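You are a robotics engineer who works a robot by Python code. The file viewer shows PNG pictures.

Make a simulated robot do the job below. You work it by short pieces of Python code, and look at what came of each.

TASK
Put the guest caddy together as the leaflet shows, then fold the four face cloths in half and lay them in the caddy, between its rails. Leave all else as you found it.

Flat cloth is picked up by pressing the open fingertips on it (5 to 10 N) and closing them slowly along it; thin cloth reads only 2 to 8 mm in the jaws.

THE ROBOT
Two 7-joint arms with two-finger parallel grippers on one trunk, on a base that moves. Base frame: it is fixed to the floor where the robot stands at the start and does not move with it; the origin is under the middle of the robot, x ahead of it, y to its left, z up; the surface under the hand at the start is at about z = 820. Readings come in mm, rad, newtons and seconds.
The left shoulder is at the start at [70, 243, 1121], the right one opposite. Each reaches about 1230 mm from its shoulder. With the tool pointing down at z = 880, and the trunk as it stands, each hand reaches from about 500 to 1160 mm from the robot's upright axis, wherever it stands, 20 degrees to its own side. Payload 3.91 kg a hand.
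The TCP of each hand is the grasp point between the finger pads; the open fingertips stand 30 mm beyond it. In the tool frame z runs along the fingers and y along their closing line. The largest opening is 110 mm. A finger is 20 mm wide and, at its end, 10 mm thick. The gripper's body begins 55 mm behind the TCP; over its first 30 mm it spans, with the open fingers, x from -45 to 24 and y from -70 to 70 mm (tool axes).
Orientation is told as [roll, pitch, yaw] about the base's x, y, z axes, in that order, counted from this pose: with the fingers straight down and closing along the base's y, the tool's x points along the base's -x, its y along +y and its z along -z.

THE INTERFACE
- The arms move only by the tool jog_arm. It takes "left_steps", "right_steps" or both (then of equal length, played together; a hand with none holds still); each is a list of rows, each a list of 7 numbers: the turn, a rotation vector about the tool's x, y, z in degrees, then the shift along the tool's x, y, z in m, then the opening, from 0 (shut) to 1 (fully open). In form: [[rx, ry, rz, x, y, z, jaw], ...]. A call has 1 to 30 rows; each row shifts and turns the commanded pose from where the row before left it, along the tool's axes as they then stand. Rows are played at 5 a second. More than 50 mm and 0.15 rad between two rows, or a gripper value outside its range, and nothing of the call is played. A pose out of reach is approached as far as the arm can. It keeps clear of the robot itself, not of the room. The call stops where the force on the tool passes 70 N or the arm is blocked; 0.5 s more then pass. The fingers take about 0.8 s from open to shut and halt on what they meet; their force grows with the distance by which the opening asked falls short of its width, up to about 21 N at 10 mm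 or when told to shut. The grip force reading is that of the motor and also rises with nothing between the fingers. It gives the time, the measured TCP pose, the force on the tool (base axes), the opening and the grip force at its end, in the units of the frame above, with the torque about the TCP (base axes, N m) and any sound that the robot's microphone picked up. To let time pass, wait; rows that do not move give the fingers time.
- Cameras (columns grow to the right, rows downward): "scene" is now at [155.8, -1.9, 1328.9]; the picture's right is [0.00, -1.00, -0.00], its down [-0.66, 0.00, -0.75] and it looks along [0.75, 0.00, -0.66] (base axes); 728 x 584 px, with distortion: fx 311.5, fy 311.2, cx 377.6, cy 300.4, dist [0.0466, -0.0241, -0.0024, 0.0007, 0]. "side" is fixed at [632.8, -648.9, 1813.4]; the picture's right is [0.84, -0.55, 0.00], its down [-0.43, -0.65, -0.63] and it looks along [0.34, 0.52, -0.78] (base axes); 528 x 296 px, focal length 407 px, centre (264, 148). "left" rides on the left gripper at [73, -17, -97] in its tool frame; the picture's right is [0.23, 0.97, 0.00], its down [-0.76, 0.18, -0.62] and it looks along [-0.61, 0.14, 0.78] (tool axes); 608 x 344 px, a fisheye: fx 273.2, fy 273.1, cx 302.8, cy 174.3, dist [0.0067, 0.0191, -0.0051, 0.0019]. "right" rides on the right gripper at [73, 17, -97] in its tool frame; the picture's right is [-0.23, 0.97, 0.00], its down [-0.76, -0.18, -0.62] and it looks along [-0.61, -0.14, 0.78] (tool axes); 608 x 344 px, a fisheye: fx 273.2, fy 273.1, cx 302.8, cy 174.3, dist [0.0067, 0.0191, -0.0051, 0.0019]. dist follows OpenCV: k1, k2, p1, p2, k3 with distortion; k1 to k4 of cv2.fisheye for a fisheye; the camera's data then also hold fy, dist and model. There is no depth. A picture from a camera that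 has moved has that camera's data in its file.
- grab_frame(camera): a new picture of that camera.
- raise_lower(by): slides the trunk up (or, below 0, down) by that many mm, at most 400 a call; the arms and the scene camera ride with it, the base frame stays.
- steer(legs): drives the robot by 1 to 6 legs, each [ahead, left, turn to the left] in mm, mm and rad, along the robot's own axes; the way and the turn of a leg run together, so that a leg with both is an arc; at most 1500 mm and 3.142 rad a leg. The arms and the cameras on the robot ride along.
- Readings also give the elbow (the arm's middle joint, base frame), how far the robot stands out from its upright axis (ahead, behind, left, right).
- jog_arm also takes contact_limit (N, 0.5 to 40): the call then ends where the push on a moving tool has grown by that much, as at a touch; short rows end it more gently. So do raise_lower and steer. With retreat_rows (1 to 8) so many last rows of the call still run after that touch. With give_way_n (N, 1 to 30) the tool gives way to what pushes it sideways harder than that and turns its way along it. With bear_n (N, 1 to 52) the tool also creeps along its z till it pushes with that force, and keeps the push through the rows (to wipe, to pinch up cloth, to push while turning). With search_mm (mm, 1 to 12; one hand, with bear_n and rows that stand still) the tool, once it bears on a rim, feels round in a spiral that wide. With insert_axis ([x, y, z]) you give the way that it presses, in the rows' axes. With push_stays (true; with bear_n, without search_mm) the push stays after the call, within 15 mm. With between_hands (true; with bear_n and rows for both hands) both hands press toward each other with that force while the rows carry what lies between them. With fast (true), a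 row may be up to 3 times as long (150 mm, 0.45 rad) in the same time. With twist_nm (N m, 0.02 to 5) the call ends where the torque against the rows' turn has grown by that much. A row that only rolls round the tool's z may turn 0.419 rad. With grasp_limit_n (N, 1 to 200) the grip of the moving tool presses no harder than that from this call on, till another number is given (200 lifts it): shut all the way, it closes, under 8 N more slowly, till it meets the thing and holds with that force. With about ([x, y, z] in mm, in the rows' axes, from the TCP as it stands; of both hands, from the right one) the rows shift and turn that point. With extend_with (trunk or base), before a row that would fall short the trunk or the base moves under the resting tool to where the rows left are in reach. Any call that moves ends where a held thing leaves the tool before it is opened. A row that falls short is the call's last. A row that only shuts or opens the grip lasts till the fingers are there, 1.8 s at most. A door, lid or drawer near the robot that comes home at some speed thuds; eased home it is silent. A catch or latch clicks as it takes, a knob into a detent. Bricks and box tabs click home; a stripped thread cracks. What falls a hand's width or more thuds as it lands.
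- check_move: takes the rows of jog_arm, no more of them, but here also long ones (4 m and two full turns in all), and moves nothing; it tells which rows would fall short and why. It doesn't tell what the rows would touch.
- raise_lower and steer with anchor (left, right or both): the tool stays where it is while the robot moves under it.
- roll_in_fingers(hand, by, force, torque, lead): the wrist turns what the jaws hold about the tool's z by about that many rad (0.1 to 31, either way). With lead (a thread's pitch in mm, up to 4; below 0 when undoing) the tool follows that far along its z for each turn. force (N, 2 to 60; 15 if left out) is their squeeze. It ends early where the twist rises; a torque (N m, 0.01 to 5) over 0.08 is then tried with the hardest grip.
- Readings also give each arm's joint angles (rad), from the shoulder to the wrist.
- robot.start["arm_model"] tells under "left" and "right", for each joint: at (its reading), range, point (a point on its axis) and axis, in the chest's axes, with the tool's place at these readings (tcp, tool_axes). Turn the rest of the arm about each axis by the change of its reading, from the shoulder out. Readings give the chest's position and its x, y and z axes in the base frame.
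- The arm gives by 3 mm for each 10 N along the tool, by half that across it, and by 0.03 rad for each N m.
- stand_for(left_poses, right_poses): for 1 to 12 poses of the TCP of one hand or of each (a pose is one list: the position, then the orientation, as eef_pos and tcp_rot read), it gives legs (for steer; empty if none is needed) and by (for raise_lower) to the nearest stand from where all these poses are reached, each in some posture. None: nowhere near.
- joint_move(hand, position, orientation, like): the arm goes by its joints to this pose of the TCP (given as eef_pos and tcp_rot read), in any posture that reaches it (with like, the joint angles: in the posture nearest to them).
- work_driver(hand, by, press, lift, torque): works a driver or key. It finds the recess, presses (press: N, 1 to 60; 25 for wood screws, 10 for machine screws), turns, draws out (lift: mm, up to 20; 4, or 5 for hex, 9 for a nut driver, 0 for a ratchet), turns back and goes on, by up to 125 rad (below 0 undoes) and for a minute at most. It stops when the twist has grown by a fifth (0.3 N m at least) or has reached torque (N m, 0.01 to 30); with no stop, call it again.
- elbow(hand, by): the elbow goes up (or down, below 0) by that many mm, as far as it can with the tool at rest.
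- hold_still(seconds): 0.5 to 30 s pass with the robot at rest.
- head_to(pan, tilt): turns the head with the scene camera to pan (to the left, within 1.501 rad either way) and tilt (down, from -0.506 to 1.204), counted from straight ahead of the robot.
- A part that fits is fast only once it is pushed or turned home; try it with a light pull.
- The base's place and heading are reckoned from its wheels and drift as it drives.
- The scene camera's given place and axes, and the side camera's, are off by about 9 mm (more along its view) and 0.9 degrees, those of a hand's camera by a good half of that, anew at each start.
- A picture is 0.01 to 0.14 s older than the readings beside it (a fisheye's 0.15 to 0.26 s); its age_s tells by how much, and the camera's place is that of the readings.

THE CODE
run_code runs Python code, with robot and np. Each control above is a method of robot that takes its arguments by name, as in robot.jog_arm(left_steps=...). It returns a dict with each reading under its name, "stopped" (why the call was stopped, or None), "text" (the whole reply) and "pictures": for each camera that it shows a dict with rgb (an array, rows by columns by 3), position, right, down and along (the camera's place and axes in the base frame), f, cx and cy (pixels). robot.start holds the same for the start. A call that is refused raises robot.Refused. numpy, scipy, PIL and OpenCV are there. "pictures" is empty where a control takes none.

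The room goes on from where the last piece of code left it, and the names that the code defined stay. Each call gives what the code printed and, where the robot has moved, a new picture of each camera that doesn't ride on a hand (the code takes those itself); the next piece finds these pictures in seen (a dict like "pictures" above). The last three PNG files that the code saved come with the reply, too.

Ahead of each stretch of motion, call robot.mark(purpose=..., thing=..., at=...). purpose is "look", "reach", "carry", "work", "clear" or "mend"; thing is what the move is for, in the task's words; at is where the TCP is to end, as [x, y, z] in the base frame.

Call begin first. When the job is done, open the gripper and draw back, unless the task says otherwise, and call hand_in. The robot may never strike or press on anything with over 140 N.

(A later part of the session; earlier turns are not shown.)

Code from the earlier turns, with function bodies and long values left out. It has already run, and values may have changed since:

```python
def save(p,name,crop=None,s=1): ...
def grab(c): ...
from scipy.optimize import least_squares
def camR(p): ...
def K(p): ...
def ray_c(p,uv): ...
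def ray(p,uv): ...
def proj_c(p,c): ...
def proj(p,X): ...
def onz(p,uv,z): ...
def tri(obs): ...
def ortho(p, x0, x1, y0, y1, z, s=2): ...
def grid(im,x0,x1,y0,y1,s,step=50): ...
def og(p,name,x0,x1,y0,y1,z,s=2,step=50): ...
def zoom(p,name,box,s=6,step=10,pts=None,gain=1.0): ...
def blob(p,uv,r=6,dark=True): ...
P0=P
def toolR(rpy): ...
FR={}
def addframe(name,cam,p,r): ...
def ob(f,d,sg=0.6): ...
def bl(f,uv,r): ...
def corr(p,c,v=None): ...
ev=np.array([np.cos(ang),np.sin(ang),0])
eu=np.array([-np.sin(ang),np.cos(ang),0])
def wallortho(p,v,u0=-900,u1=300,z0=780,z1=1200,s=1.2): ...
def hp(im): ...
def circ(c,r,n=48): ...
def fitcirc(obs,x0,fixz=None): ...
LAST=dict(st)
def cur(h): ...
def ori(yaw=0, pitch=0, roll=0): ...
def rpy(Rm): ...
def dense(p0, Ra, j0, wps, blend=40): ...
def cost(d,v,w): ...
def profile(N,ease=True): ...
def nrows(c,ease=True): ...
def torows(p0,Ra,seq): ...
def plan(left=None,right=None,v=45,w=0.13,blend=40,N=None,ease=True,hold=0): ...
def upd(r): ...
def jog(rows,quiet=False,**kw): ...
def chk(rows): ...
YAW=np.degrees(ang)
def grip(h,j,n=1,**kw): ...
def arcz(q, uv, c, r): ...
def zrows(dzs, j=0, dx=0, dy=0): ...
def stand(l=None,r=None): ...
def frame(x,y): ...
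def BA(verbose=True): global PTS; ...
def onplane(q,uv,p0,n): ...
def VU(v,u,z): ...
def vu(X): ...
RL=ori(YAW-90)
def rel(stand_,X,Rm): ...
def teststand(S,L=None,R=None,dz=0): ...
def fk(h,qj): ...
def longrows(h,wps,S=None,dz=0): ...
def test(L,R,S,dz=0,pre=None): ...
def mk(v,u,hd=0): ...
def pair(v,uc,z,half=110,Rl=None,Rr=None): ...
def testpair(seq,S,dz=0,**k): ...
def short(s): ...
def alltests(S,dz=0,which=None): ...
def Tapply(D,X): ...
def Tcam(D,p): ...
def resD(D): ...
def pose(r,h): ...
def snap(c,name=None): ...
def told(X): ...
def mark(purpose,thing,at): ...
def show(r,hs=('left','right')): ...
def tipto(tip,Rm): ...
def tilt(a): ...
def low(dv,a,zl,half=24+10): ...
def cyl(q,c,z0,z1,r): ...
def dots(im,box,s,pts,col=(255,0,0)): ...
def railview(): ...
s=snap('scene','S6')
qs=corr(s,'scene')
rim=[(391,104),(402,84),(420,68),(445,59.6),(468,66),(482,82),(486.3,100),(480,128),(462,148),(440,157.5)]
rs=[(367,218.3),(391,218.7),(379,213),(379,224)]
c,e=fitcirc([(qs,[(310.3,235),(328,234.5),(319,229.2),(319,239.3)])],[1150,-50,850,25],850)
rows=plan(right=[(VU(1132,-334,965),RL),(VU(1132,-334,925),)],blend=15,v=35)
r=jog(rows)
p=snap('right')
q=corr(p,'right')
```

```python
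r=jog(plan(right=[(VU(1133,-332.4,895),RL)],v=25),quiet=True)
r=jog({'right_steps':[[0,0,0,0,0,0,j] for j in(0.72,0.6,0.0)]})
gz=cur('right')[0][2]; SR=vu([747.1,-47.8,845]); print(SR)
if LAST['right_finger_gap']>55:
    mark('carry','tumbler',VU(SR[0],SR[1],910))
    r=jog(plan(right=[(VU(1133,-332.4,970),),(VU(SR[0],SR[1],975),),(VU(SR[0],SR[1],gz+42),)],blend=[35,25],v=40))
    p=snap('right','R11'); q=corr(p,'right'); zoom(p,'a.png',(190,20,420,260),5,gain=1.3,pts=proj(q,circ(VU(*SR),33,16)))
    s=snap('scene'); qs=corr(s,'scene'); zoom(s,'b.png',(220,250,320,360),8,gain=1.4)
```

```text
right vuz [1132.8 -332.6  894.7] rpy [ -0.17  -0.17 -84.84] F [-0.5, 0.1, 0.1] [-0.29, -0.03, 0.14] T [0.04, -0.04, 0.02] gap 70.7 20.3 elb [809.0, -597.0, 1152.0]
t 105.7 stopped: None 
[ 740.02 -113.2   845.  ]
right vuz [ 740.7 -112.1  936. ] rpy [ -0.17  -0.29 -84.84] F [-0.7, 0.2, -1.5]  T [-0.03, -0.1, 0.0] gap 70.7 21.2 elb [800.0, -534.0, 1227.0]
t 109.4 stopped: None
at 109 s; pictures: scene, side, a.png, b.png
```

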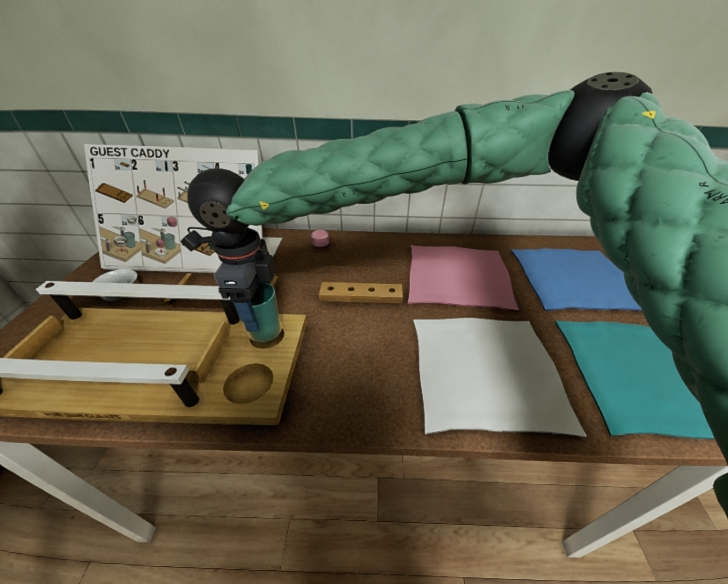

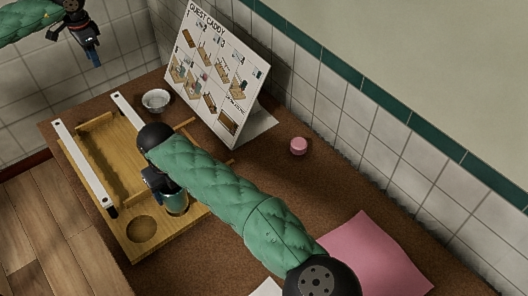

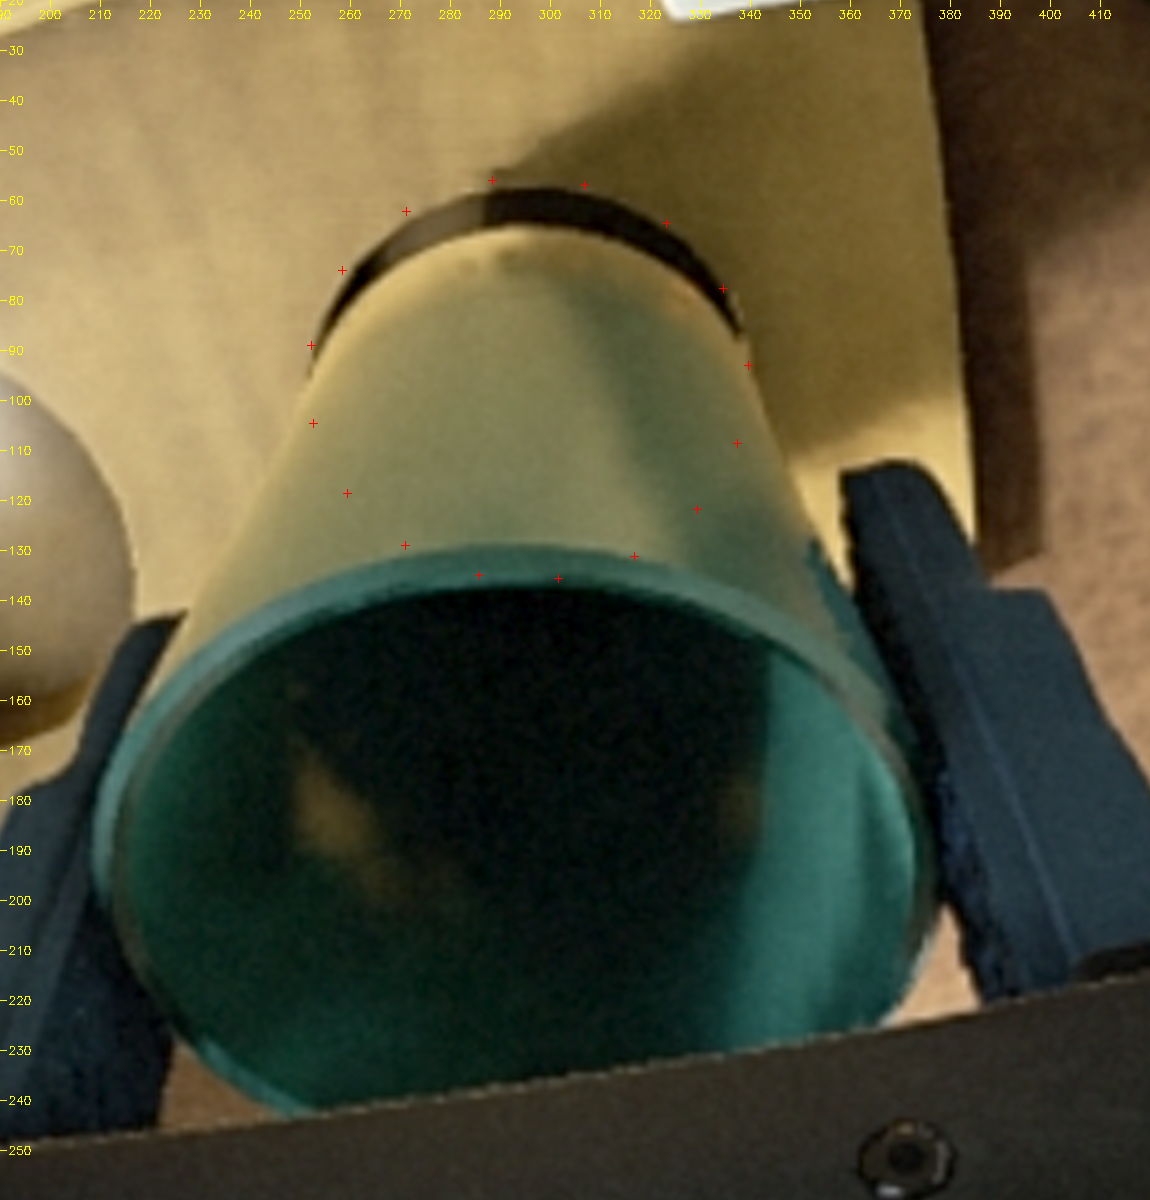

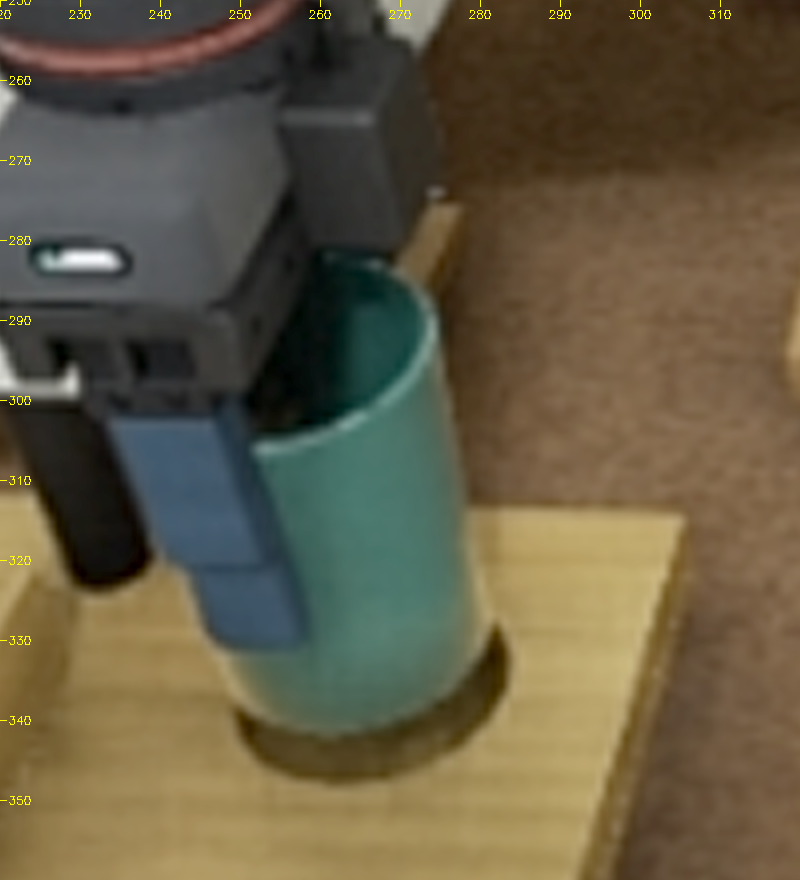

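```python
t,_=cur('right'); zb=t[2]-(gz-822)
cb,e=fitcirc([(q,[(253,93),(259.5,82),(272,71.5),(285,66),(297,64.8),(312,67),(326,74),(337,86)])],[747,-47,zb,31],zb); print('base',vu(cb[:3]),cb[3],e)
cr,e=fitcirc([(q,[(252.5,91),(260,74),(272,63.5),(286,58),(297,57.2),(311,59.5),(325,66.5),(337.5,83)])],[747,-47,845,33],845); print('recess',vu(cr[:3]),cr[3],e)
dv=(cr-cb)[:2]; print(dv@ev[:2],dv@eu[:2])
```

```text
base [ 741.18 -114.14  863.3 ] 32.02019208546253 0.13895598739292225
recess [ 740.21 -114.69  845.  ] 33.338033867418034 0.18167688335825005
-0.9715057854355893 -0.5524504002065876
at 109 s; pictures: none, as the robot has not moved
```

```python
r=jog(plan(right=[((t[0]+dv[0],t[1]+dv[1],926),RL),((t[0]+dv[0],t[1]+dv[1],898),)],v=8,blend=3),contact_limit=6)
pl=snap('left'); ql=corr(pl,'left'); zoom(pl,'a.png',(140,80,280,190),9,gain=1.2)
```

```text
right vuz [ 740.1 -112.7  904.9] rpy [  0.23   0.17 -85.41] F [0.0, 0.3, -0.7]  T [-0.01, -0.01, 0.01] gap 70.7 20.7 elb [803.0, -533.0, 1209.0]
t 111.6 stopped: stopped in row 7 (right hand): the force on the tool changed by as much as was asked; the commanded pose now lies on the row's line, as far along as the tool got
at 112 s; pictures: scene, side, a.png
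```

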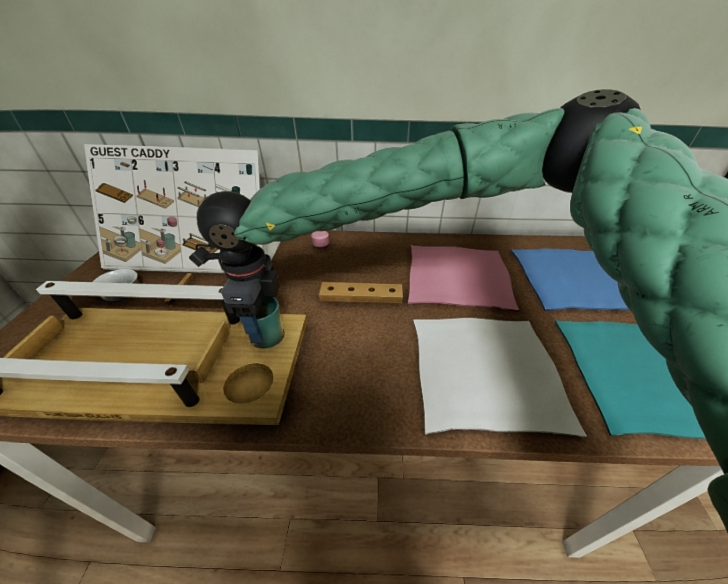

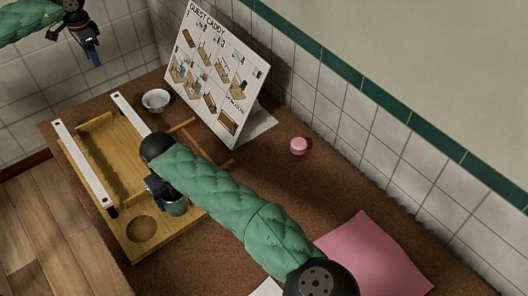

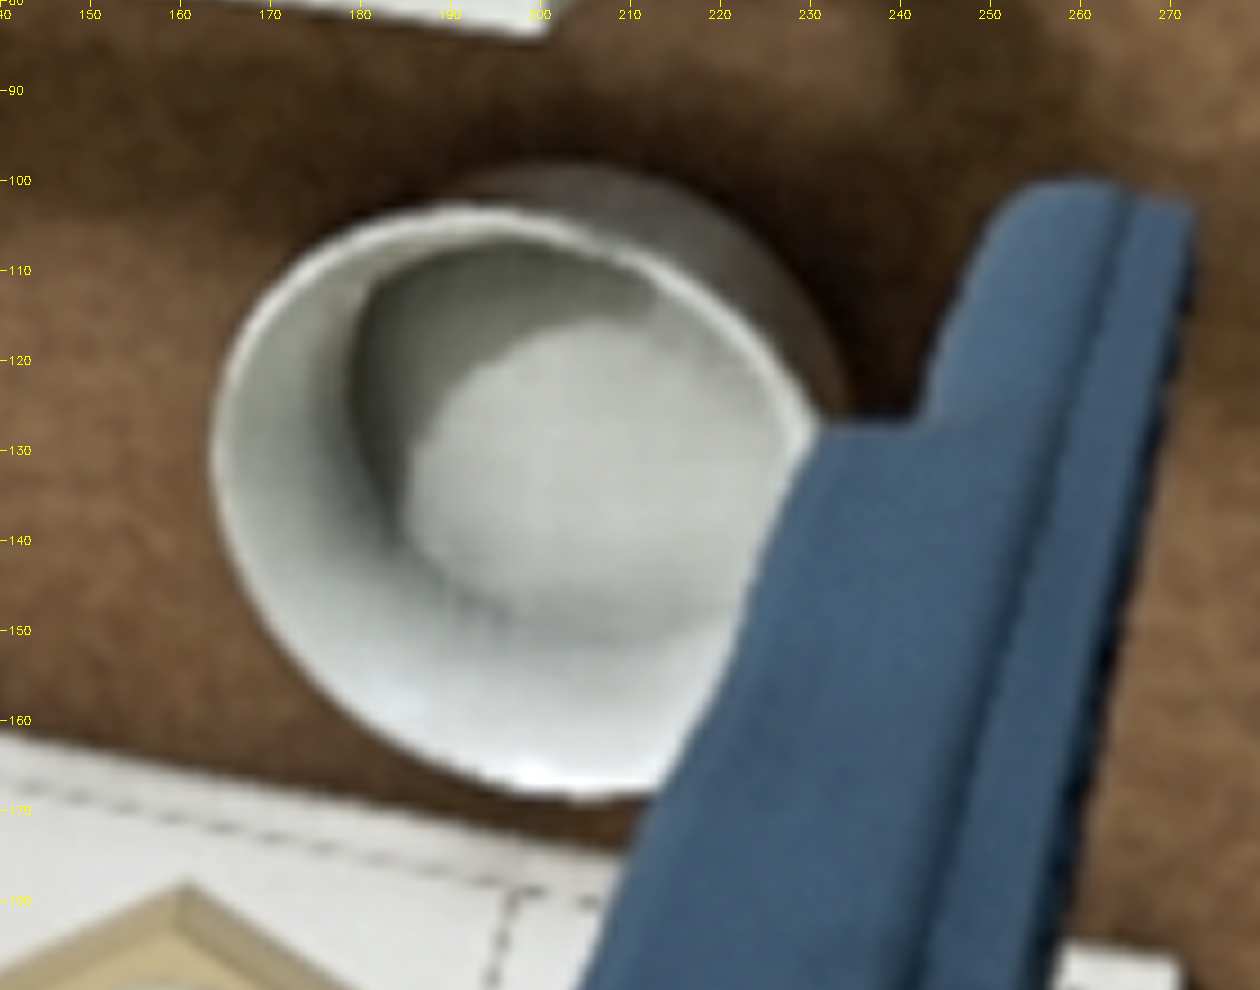

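```python
drim=[(163.3,130),(168,114),(180,104.7),(192,102.3),(208,105.8),(222,116),(230,126),(170,151),(185,164),(205,169)]
cd,e=fitcirc([(ql,drim),(corr(P0['scene'],'scene'),[(225.2,260.5),(262,256),(248,248.5),(240,267.5)]),(corr(P0['side'],'side'),[(141.3,100),(170.2,97),(157,88.2),(156,108.3)]),(corr(P0['left'],'left'),[(383.5,126),(440.5,118),(416,95.8),(406,150.3)])],[860,350,852,46]); DI=vu(cd[:3]); print(DI,cd[3],e)
print('base',fitcirc([(ql,[(192,100),(203,98),(215,100.5),(226,109),(234,123)])],[866,367,821,38],821))
mark('clear','tumbler',VU(740,-113,1000))
r=grip('right',0.85,quiet=True)
SO=np.array([1147.5,-154.8,850]); RS=ori(YAW-45)
mark('reach','soap dish',VU(DI[0],DI[1],868))
rows=plan(right=[(VU(740,-113,1000),RL),(VU(1000,-300,1000),ori(YAW-70),0.7)],left=[(VU(DI[0]-10,DI[1]+10,990),ori(YAW),1.0),(VU(DI[0],DI[1],920),)],blend=35); chk(rows)
r=jog(rows)
p=snap('left','L10'); q=corr(p,'left'); zoom(p,'a.png',(170,0,460,220),5,gain=1.2,pts=proj(q,circ(cd[:3],cd[3],16)))
```

```text
[895.91 287.26 850.9 ] 46.787197332261535 1.8374755938469818
base (array([866.95, 365.88, 821.  ,  38.71]), np.float64(0.4615836472164574))
11 rows: every row is in reach
left vuz [895.5 286.9 919.4] rpy [ 0.   -0.11  5.12] F [0.1, -0.4, 0.2]  T [0.06, 0.01, 0.0] gap 109.8 0.2 elb [355.0, 445.0, 1117.0]
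right vuz [1000.4 -299.3 1000. ] rpy [ -0.29  -0.11 -64.61] F [-0.3, -0.1, 0.0]  T [0.02, -0.04, 0.01] gap 78.7 0.1 elb [794.0, -661.0, 1215.0]
t 115.1 stopped: None
at 115 s; pictures: scene, side, a.png
```

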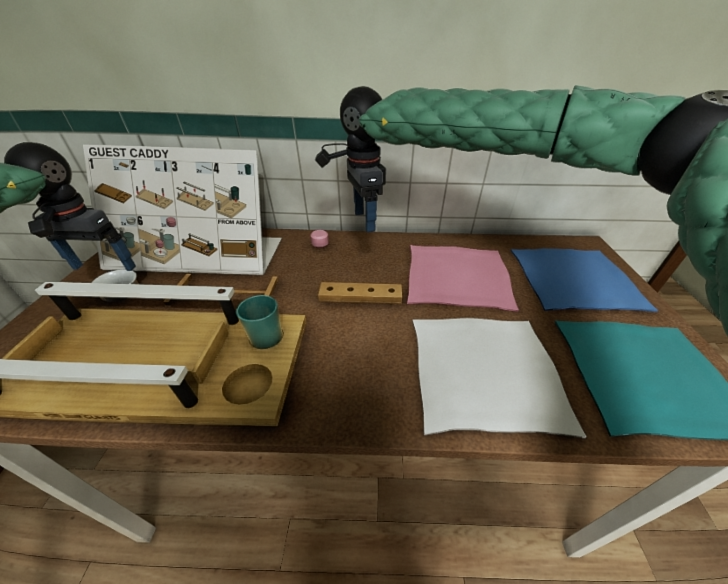

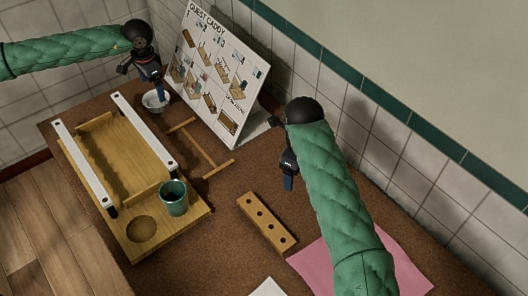

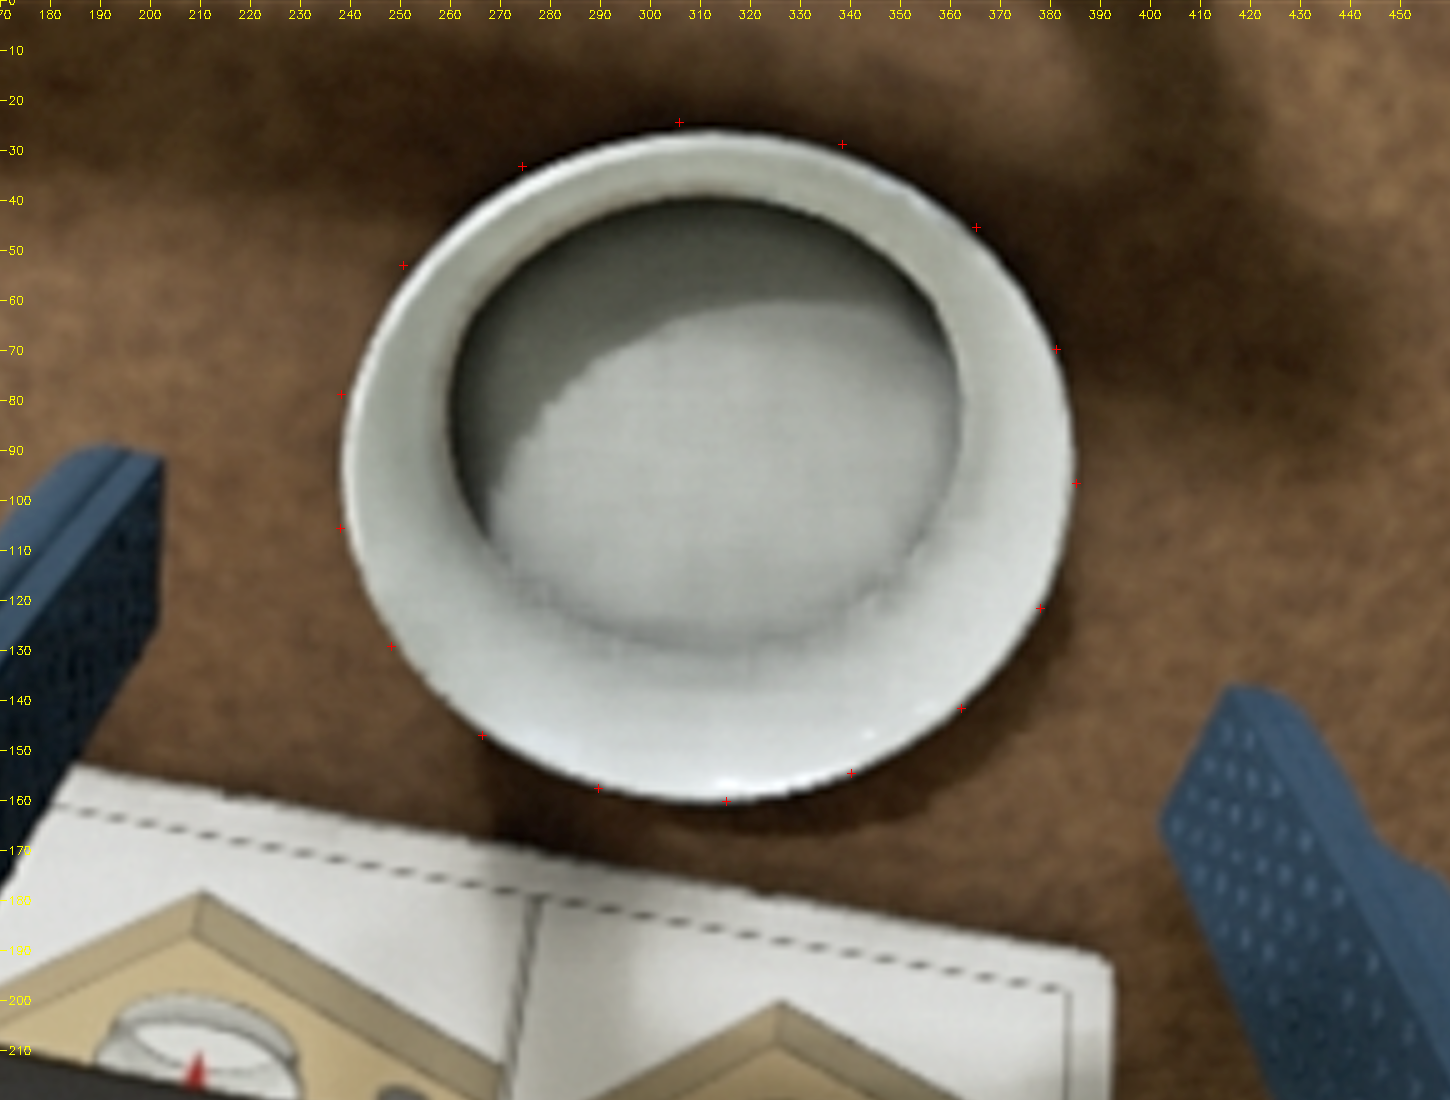

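```python
r=jog(plan(left=[(VU(896.4,287.4,868.5),ori(YAW))],v=25),quiet=True)
r=jog({'left_steps':[[0,0,0,0,0,0,j] for j in(0.9,0.8,0.0)]})
gz=cur('left')[0][2]; BR=vu([638,-57.7,845]); print(BR)
if LAST['left_finger_gap']>80:
    mark('carry','soap dish',VU(BR[0],BR[1],879))
    rows=plan(left=[(VU(893,287.4,1005),),(VU(BR[0]+15,BR[1]+15,1000),),(VU(BR[0],BR[1],940),),(VU(BR[0],BR[1],gz+42),)],blend=[30,30,15],v=42); chk(rows)
```

```text
left vuz [896.3 288.2 868.6] rpy [-0.11  0.11  5.17] F [0.3, -0.3, 0.6] [0.21, -0.27, 0.34] T [0.07, 0.02, 0.0] gap 90.6 20.5 elb [358.0, 444.0, 1104.0]
t 117.2 stopped: None 
[ 630.47 -113.48  845.  ]
18 rows: every row is in reach
at 117 s; pictures: scene, side
```

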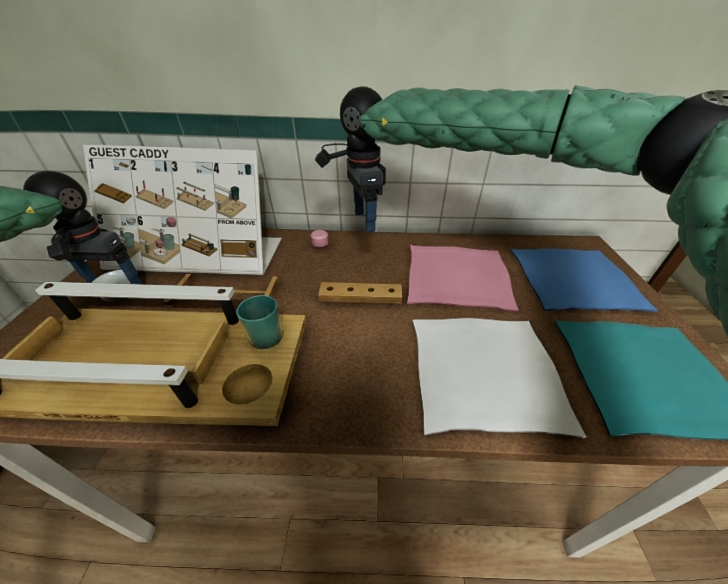

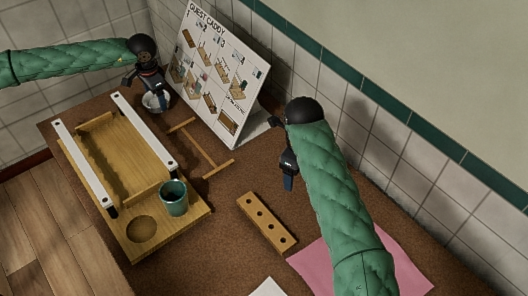

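```python
r=jog(rows)
p=snap('left','L11'); q=corr(p,'left'); zoom(p,'a.png',(170,0,460,250),4.5,gain=1.2,pts=proj(q,circ(VU(*BR),41,16)))
s=snap('scene'); qs=corr(s,'scene'); zoom(s,'b.png',(180,310,310,420),8,gain=1.4)
```

```text
left vuz [ 628.7 -113.   909.2] rpy [-0.11  0.11  5.17] F [0.0, -0.2, -0.9]  T [0.03, 0.01, 0.01] gap 90.6 21.3 elb [446.0, 414.0, 1111.0]
t 121.2 stopped: None
at 121 s; pictures: scene, side, a.png, b.png
```

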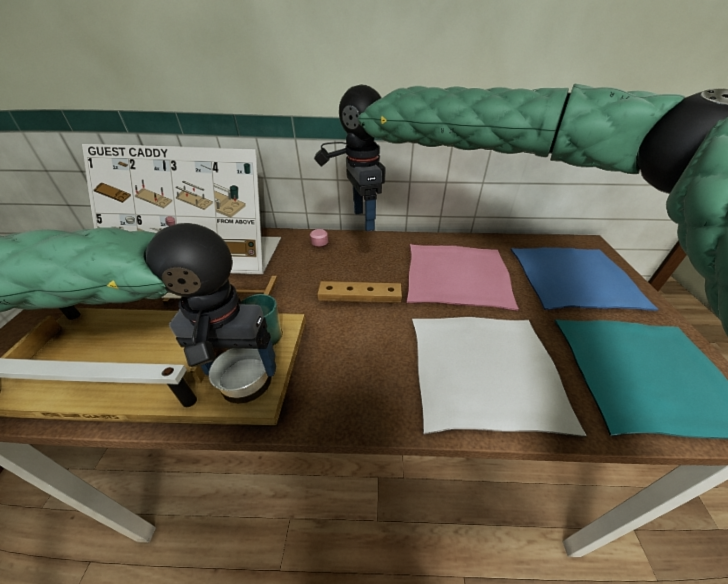

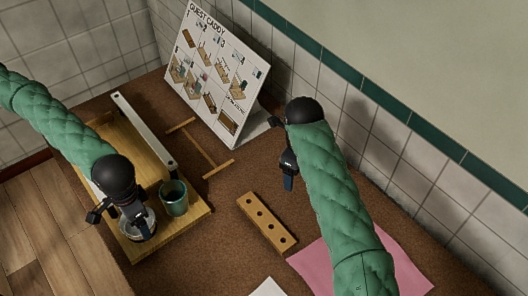

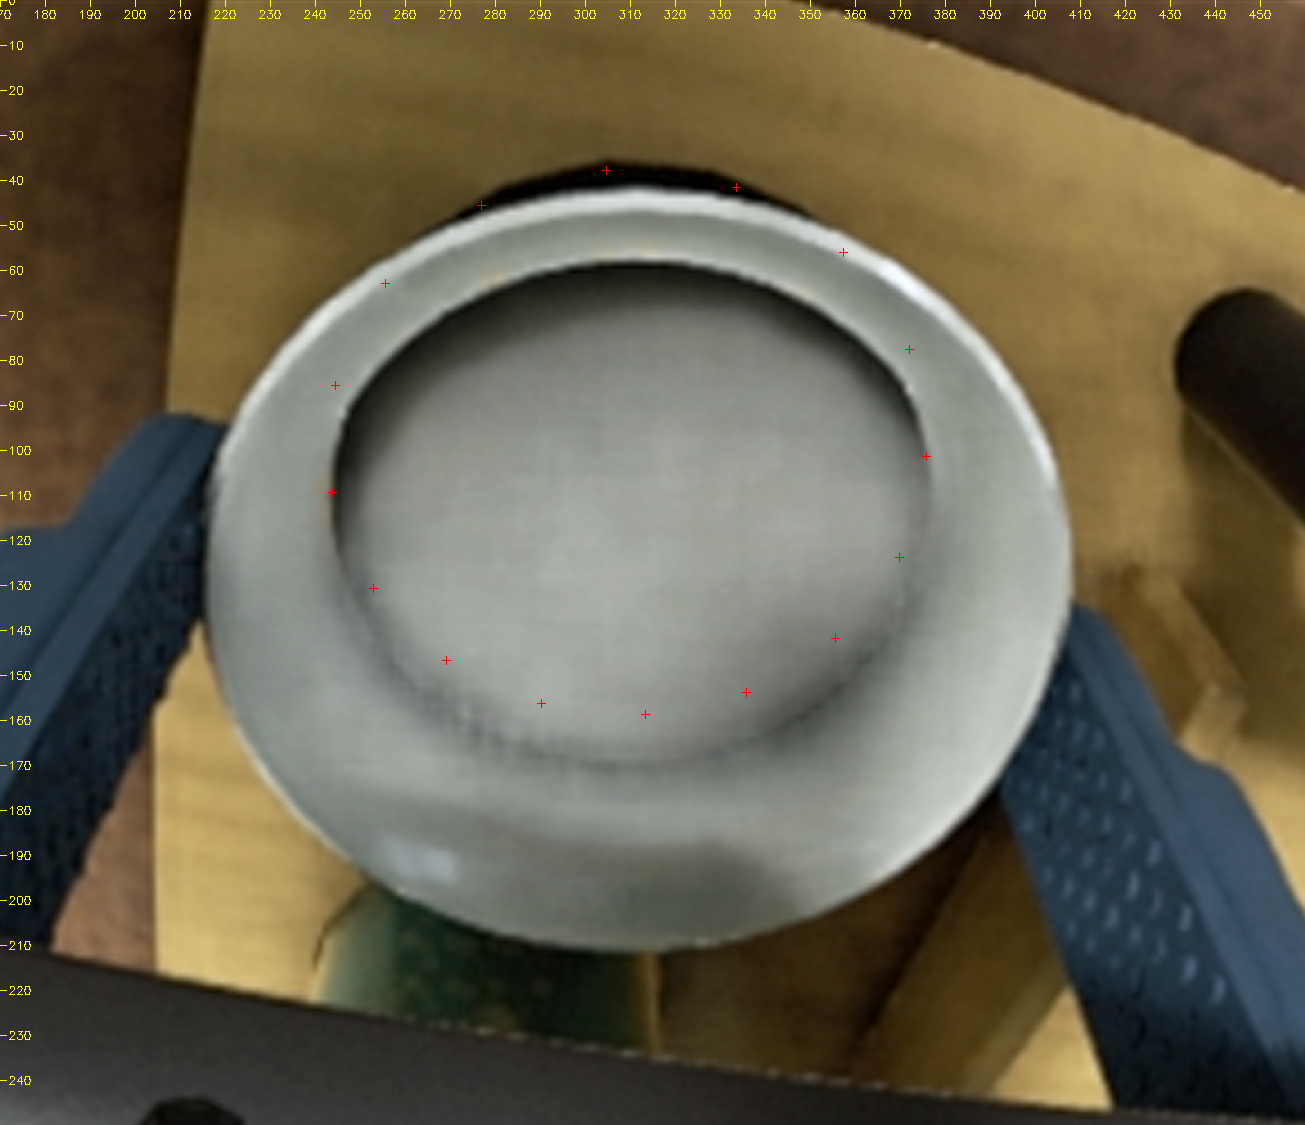

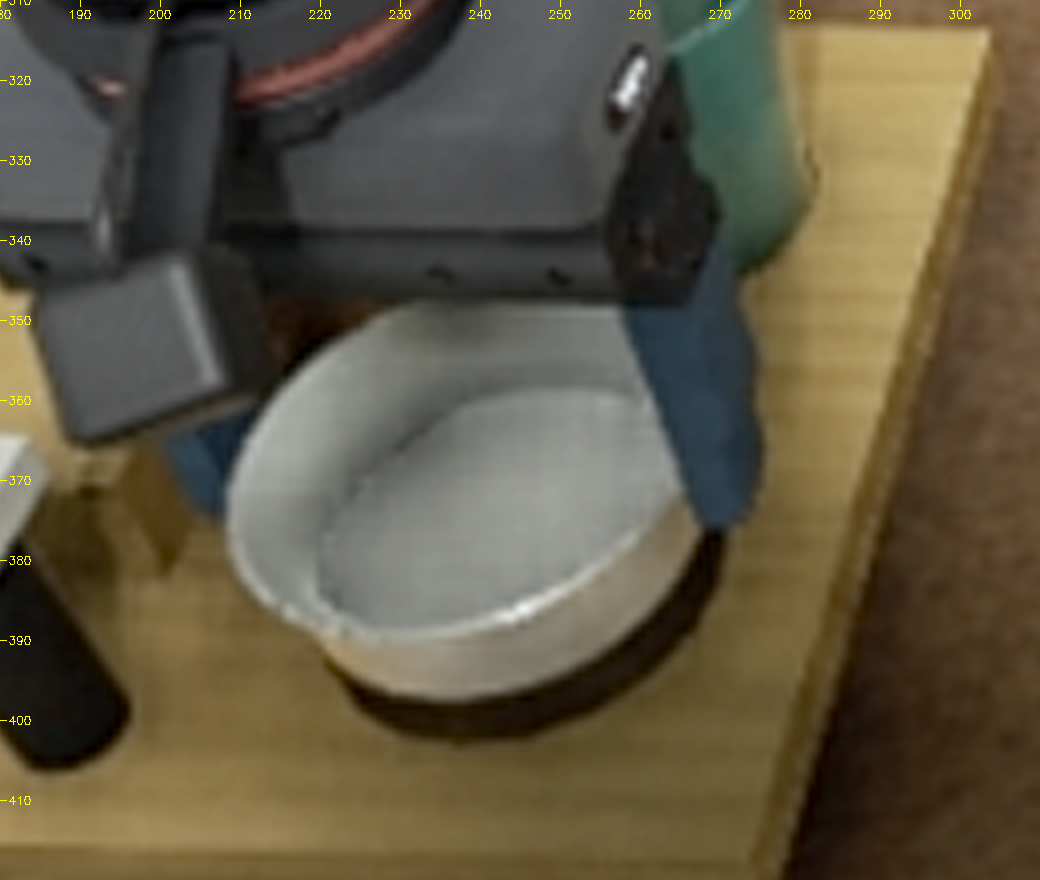

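```python
t,_=cur('left'); zr=t[2]-(gz-851)
cb,e=fitcirc([(q,[(215.5,125),(226,87),(260,54),(312,41.3),(360,54),(395,84),(408.5,130),(385,183),(312,211.8),(245,188)])],[638,-57,zr,46],zr); print('rim',vu(cb[:3]),cb[3],e)
W=onz(q,[(272,47.5),(286,39.8),(306,35.7),(329,38.2),(350,47.5)],845)
cr=least_squares(lambda c:np.hypot(W[:,0]-c[0],W[:,1]-c[1])-41,[638,-57]).x; print('recess',vu([*cr,0]))
dv=cr-cb[:2]; print(dv@ev[:2],dv@eu[:2])
if np.linalg.norm(dv)<4:
    r=jog(plan(left=[((t[0]+dv[0],t[1]+dv[1],900),ori(YAW)),((t[0]+dv[0],t[1]+dv[1],874),)],v=8,blend=3),contact_limit=5)
```

```text
rim [ 628.78 -113.15  891.6 ] 45.85990267300261 0.625129305979435
recess [ 629.26 -113.03    0.  ]
0.4823182105805739 0.12939131948659283
left vuz [ 629.8 -113.   878.7] rpy [0.29 0.23 4.72] F [0.2, -0.2, -0.7]  T [0.01, 0.01, 0.02] gap 90.6 20.5 elb [448.0, 412.0, 1096.0]
t 123.4 stopped: stopped in row 7 (left hand): the force on the tool changed by as much as was asked; the commanded pose now lies on the row's line, as far along as the tool got
at 123 s; pictures: scene, side
```

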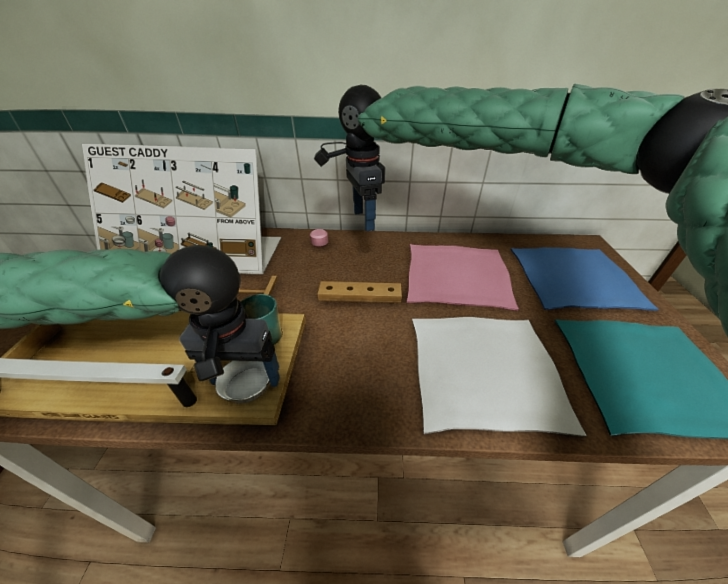

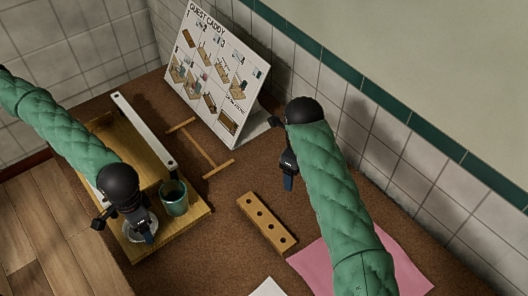

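```python
DC=cur('left')[0][:2].copy()
q10=corr(FR['L10']['p'],'left'); print('dish floor',fitcirc([(q10,[(259.5,82),(362.7,82),(311,38.8),(311,130)])],[866,367,824,35],824))
mark('clear','soap dish',VU(680,150,1020))
r=grip('left',0.93,quiet=True)
mark('reach','soap',VU(SO[0],SO[1],868))
rows=plan(left=[(VU(630,-113,1010),ori(YAW)),(VU(680,150,1020),ori(YAW+50),0.7)],right=[(VU(SO[0]-15,SO[1]-20,965),RS,0.7),(VU(SO[0],SO[1],915),)],blend=35); chk(rows)
r=jog(rows)
p=snap('right','R12'); q=corr(p,'right'); zoom(p,'a.png',(200,30,400,200),6,gain=1.2,pts=proj(q,circ(VU(*SO),27,16)))
```

```text
dish floor (array([868.93, 365.91, 824.  ,  36.09]), np.float64(0.9391529055094381))
12 rows: every row is in reach
left vuz [ 678.7  151.1 1019.6] rpy [-0.17  0.   55.19] F [-0.1, -0.3, 0.0]  T [0.05, -0.03, 0.01] gap 77.1 0.1 elb [224.0, 461.0, 1125.0]
right vuz [1147.4 -154.8  915.3] rpy [  0.     0.11 -40.03] F [-0.1, 0.0, 0.1]  T [0.01, -0.02, 0.01] gap 78.7 0.0 elb [788.0, -407.0, 1134.0]
t 126.9 stopped: None
at 127 s; pictures: scene, side, a.png
```

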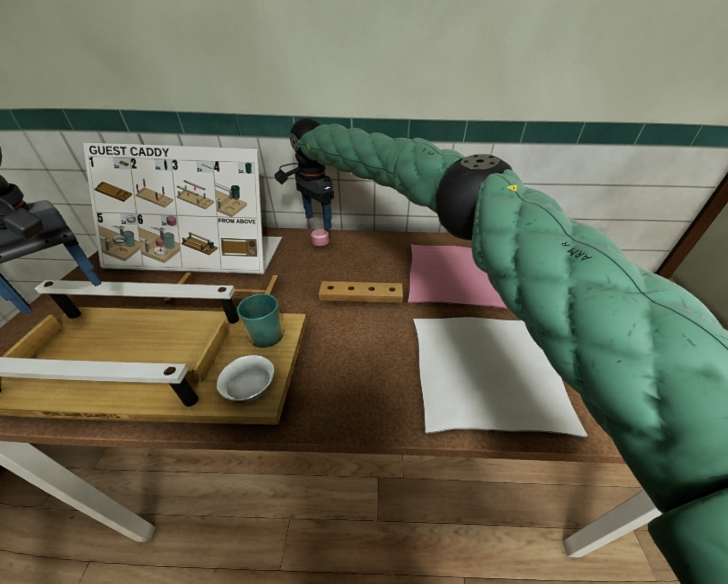

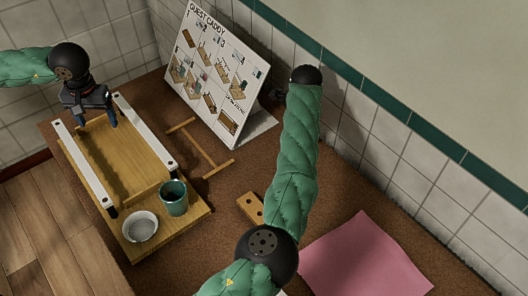

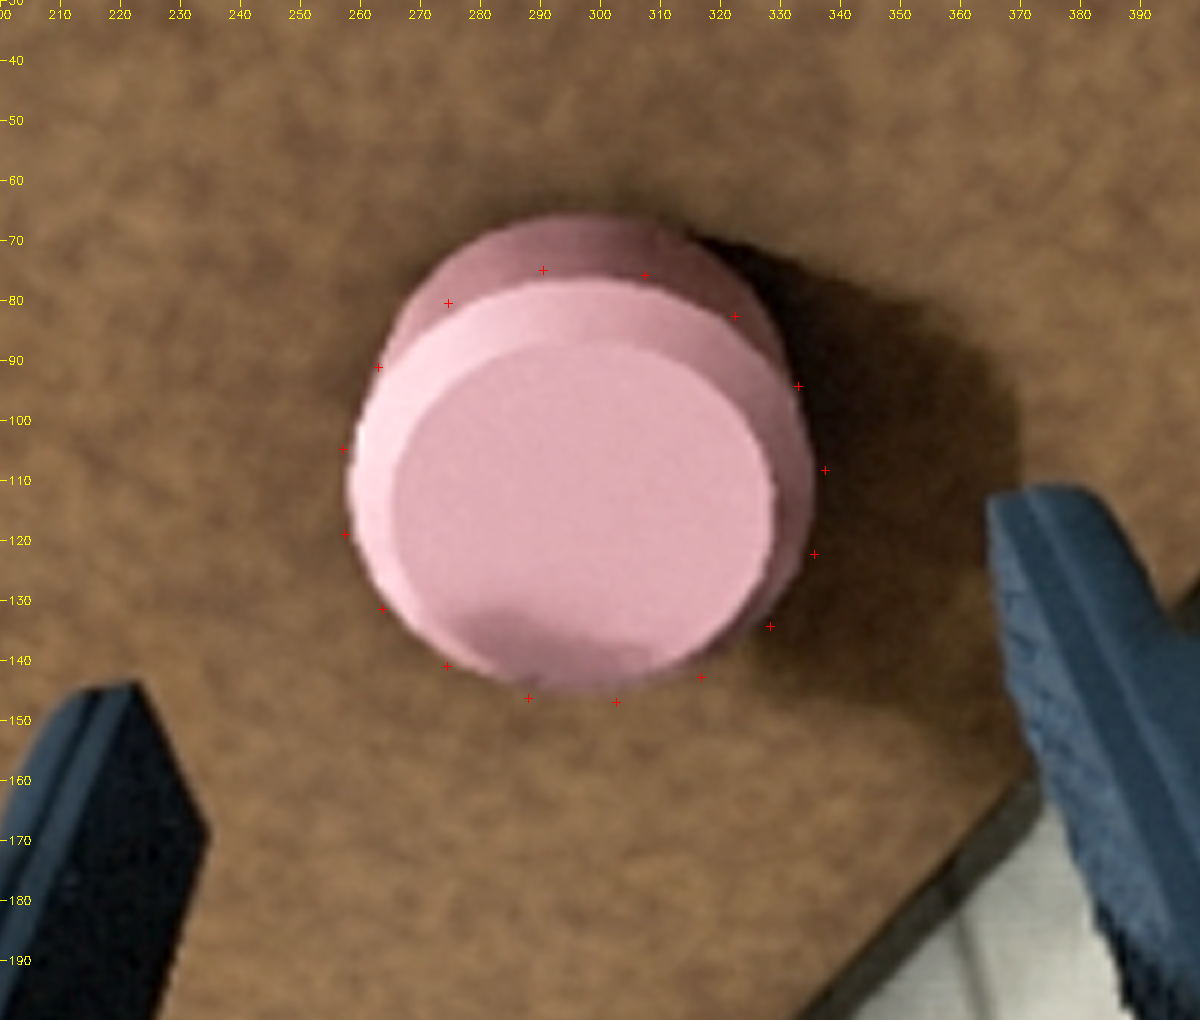

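```python
c0,e=fitcirc([(q,[(264.5,88),(272,74.5),(284,67.5),(297,65.3),(311,67.5),(323,75),(330,86)])],[1155,-53,820,26],820); print('base',vu(c0[:3]),c0[3],e)
for z in(844,847,850,853):
    c1,e=fitcirc([(q,[(257.7,111),(263,93),(278,80),(297,76),(318,81),(331,94),(335.5,111)])],[1155,-53,z,26],z); 
    c2,e=fitcirc([(q,[(265.2,115),(297,86.8),(329.2,115),(275,94.5),(320,95)])],[1155,-53,z+4,22],z+4); print(z,vu(c1[:3]),c1[3].round(1),vu(c2[:3]),c2[3].round(1))
```

```text
base [1148.2  -156.03  820.  ] 26.41212354732267 0.38255853670345985
844 [1148.55 -157.11  844.  ] 26.9 [1149.43 -157.78  848.  ] 21.7
847 [1147.84 -155.87  847.  ] 26.4 [1148.7 -156.5  851. ] 21.3
850 [1147.14 -154.63  850.  ] 25.9 [1147.97 -155.21  854.  ] 20.9
853 [1146.44 -153.39  853.  ] 25.5 [1147.23 -153.93  857.  ] 20.5
at 127 s; pictures: none, as the robot has not moved
```

```python
r=jog(plan(right=[(VU(1148,-156,867),RS)],v=25),quiet=True)
r=jog({'right_steps':[[0,0,0,0,0,0,j] for j in(0.56,0.42,0.0)]})
gz=cur('right')[0][2]; dc=vu([*DC,0])
if LAST['right_finger_gap']>45:
    mark('carry','soap',VU(dc[0],dc[1],881))
    rows=plan(right=[(VU(1140,-158,930),),(VU(900,-190,985),ori(YAW-70)),(VU(dc[0],dc[1]-5,995),RL),(VU(dc[0],dc[1],925),)],blend=[30,80,25],v=45); chk(rows)
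    r=jog(rows)
    p=snap('right','R13'); q=corr(p,'right'); zoom(p,'a.png',(190,20,420,240),5,gain=1.2,pts=proj(q,circ((*DC,861),46,16)))
```

```text
right vuz [1148.9 -155.4  866.4] rpy [ -0.17   0.   -40.03] F [-0.2, 0.0, 0.3] [-0.23, -0.07, 0.1] T [0.02, -0.03, 0.01] gap 51.0 20.6 elb [786.0, -400.0, 1107.0]
t 129.0 stopped: None 
17 rows: every row is in reach
right vuz [ 628.4 -114.2  923.7] rpy [  0.11  -0.11 -84.72] F [-0.2, 0.1, -0.5]  T [0.0, -0.03, 0.0] gap 50.9 20.3 elb [798.0, -516.0, 1227.0]
t 133.0 stopped: None
at 133 s; pictures: scene, side, a.png
```

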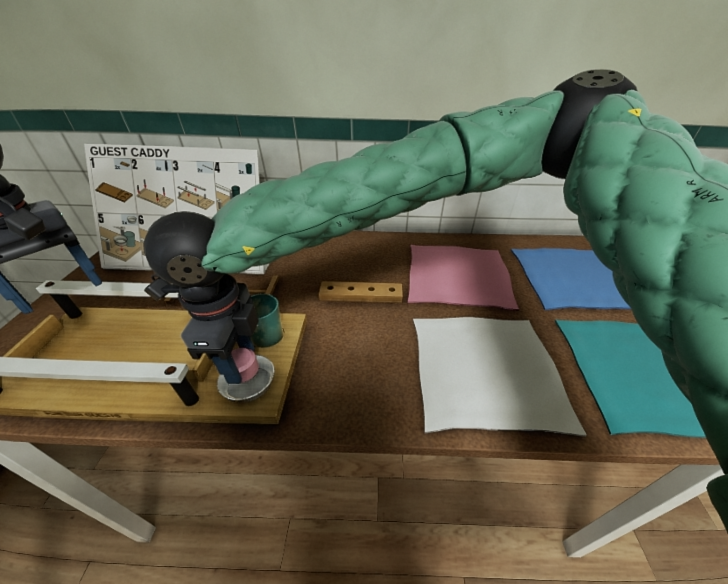

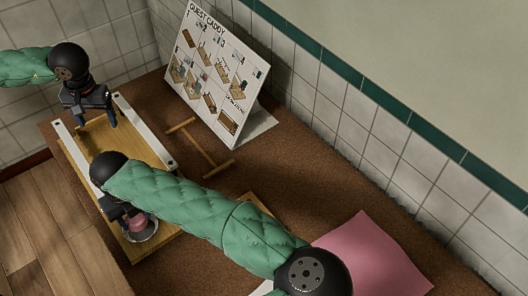

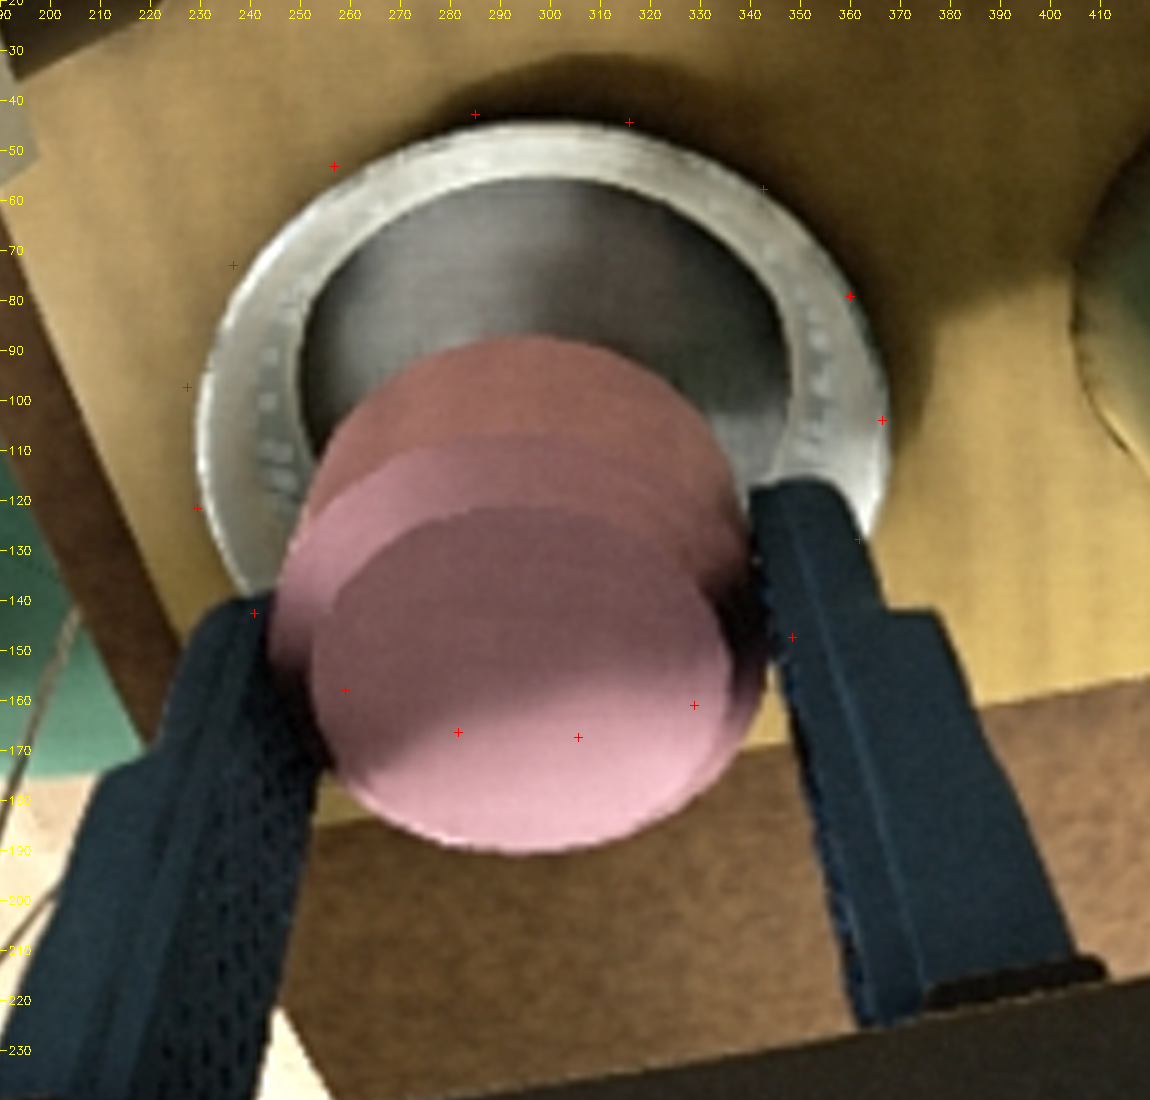

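```python
c,e=fitcirc([(q,[(229,108),(238,73),(262,52),(298,44),(335,52.5),(360,77),(368,104)])],[*DC,861,46],861); print(vu(c[:3]),c[3],e)
r=jog(plan(right=[((c[0],c[1],900),RL),((c[0],c[1],875),)],v=8,blend=3),contact_limit=4)
```

```text
[ 630.67 -114.08  861.  ] 46.107185221182704 0.5366256159962788
right vuz [ 631.1 -115.1  883.7] rpy [ -0.     0.29 -85.24] F [-0.4, 0.0, -0.3]  T [0.0, -0.06, 0.01] gap 50.9 20.2 elb [801.0, -512.0, 1206.0]
t 135.6 stopped: stopped in row 8 (right hand): the force on the tool changed by as much as was asked; the commanded pose now lies on the row's line, as far along as the tool got
at 136 s; pictures: scene, side
```

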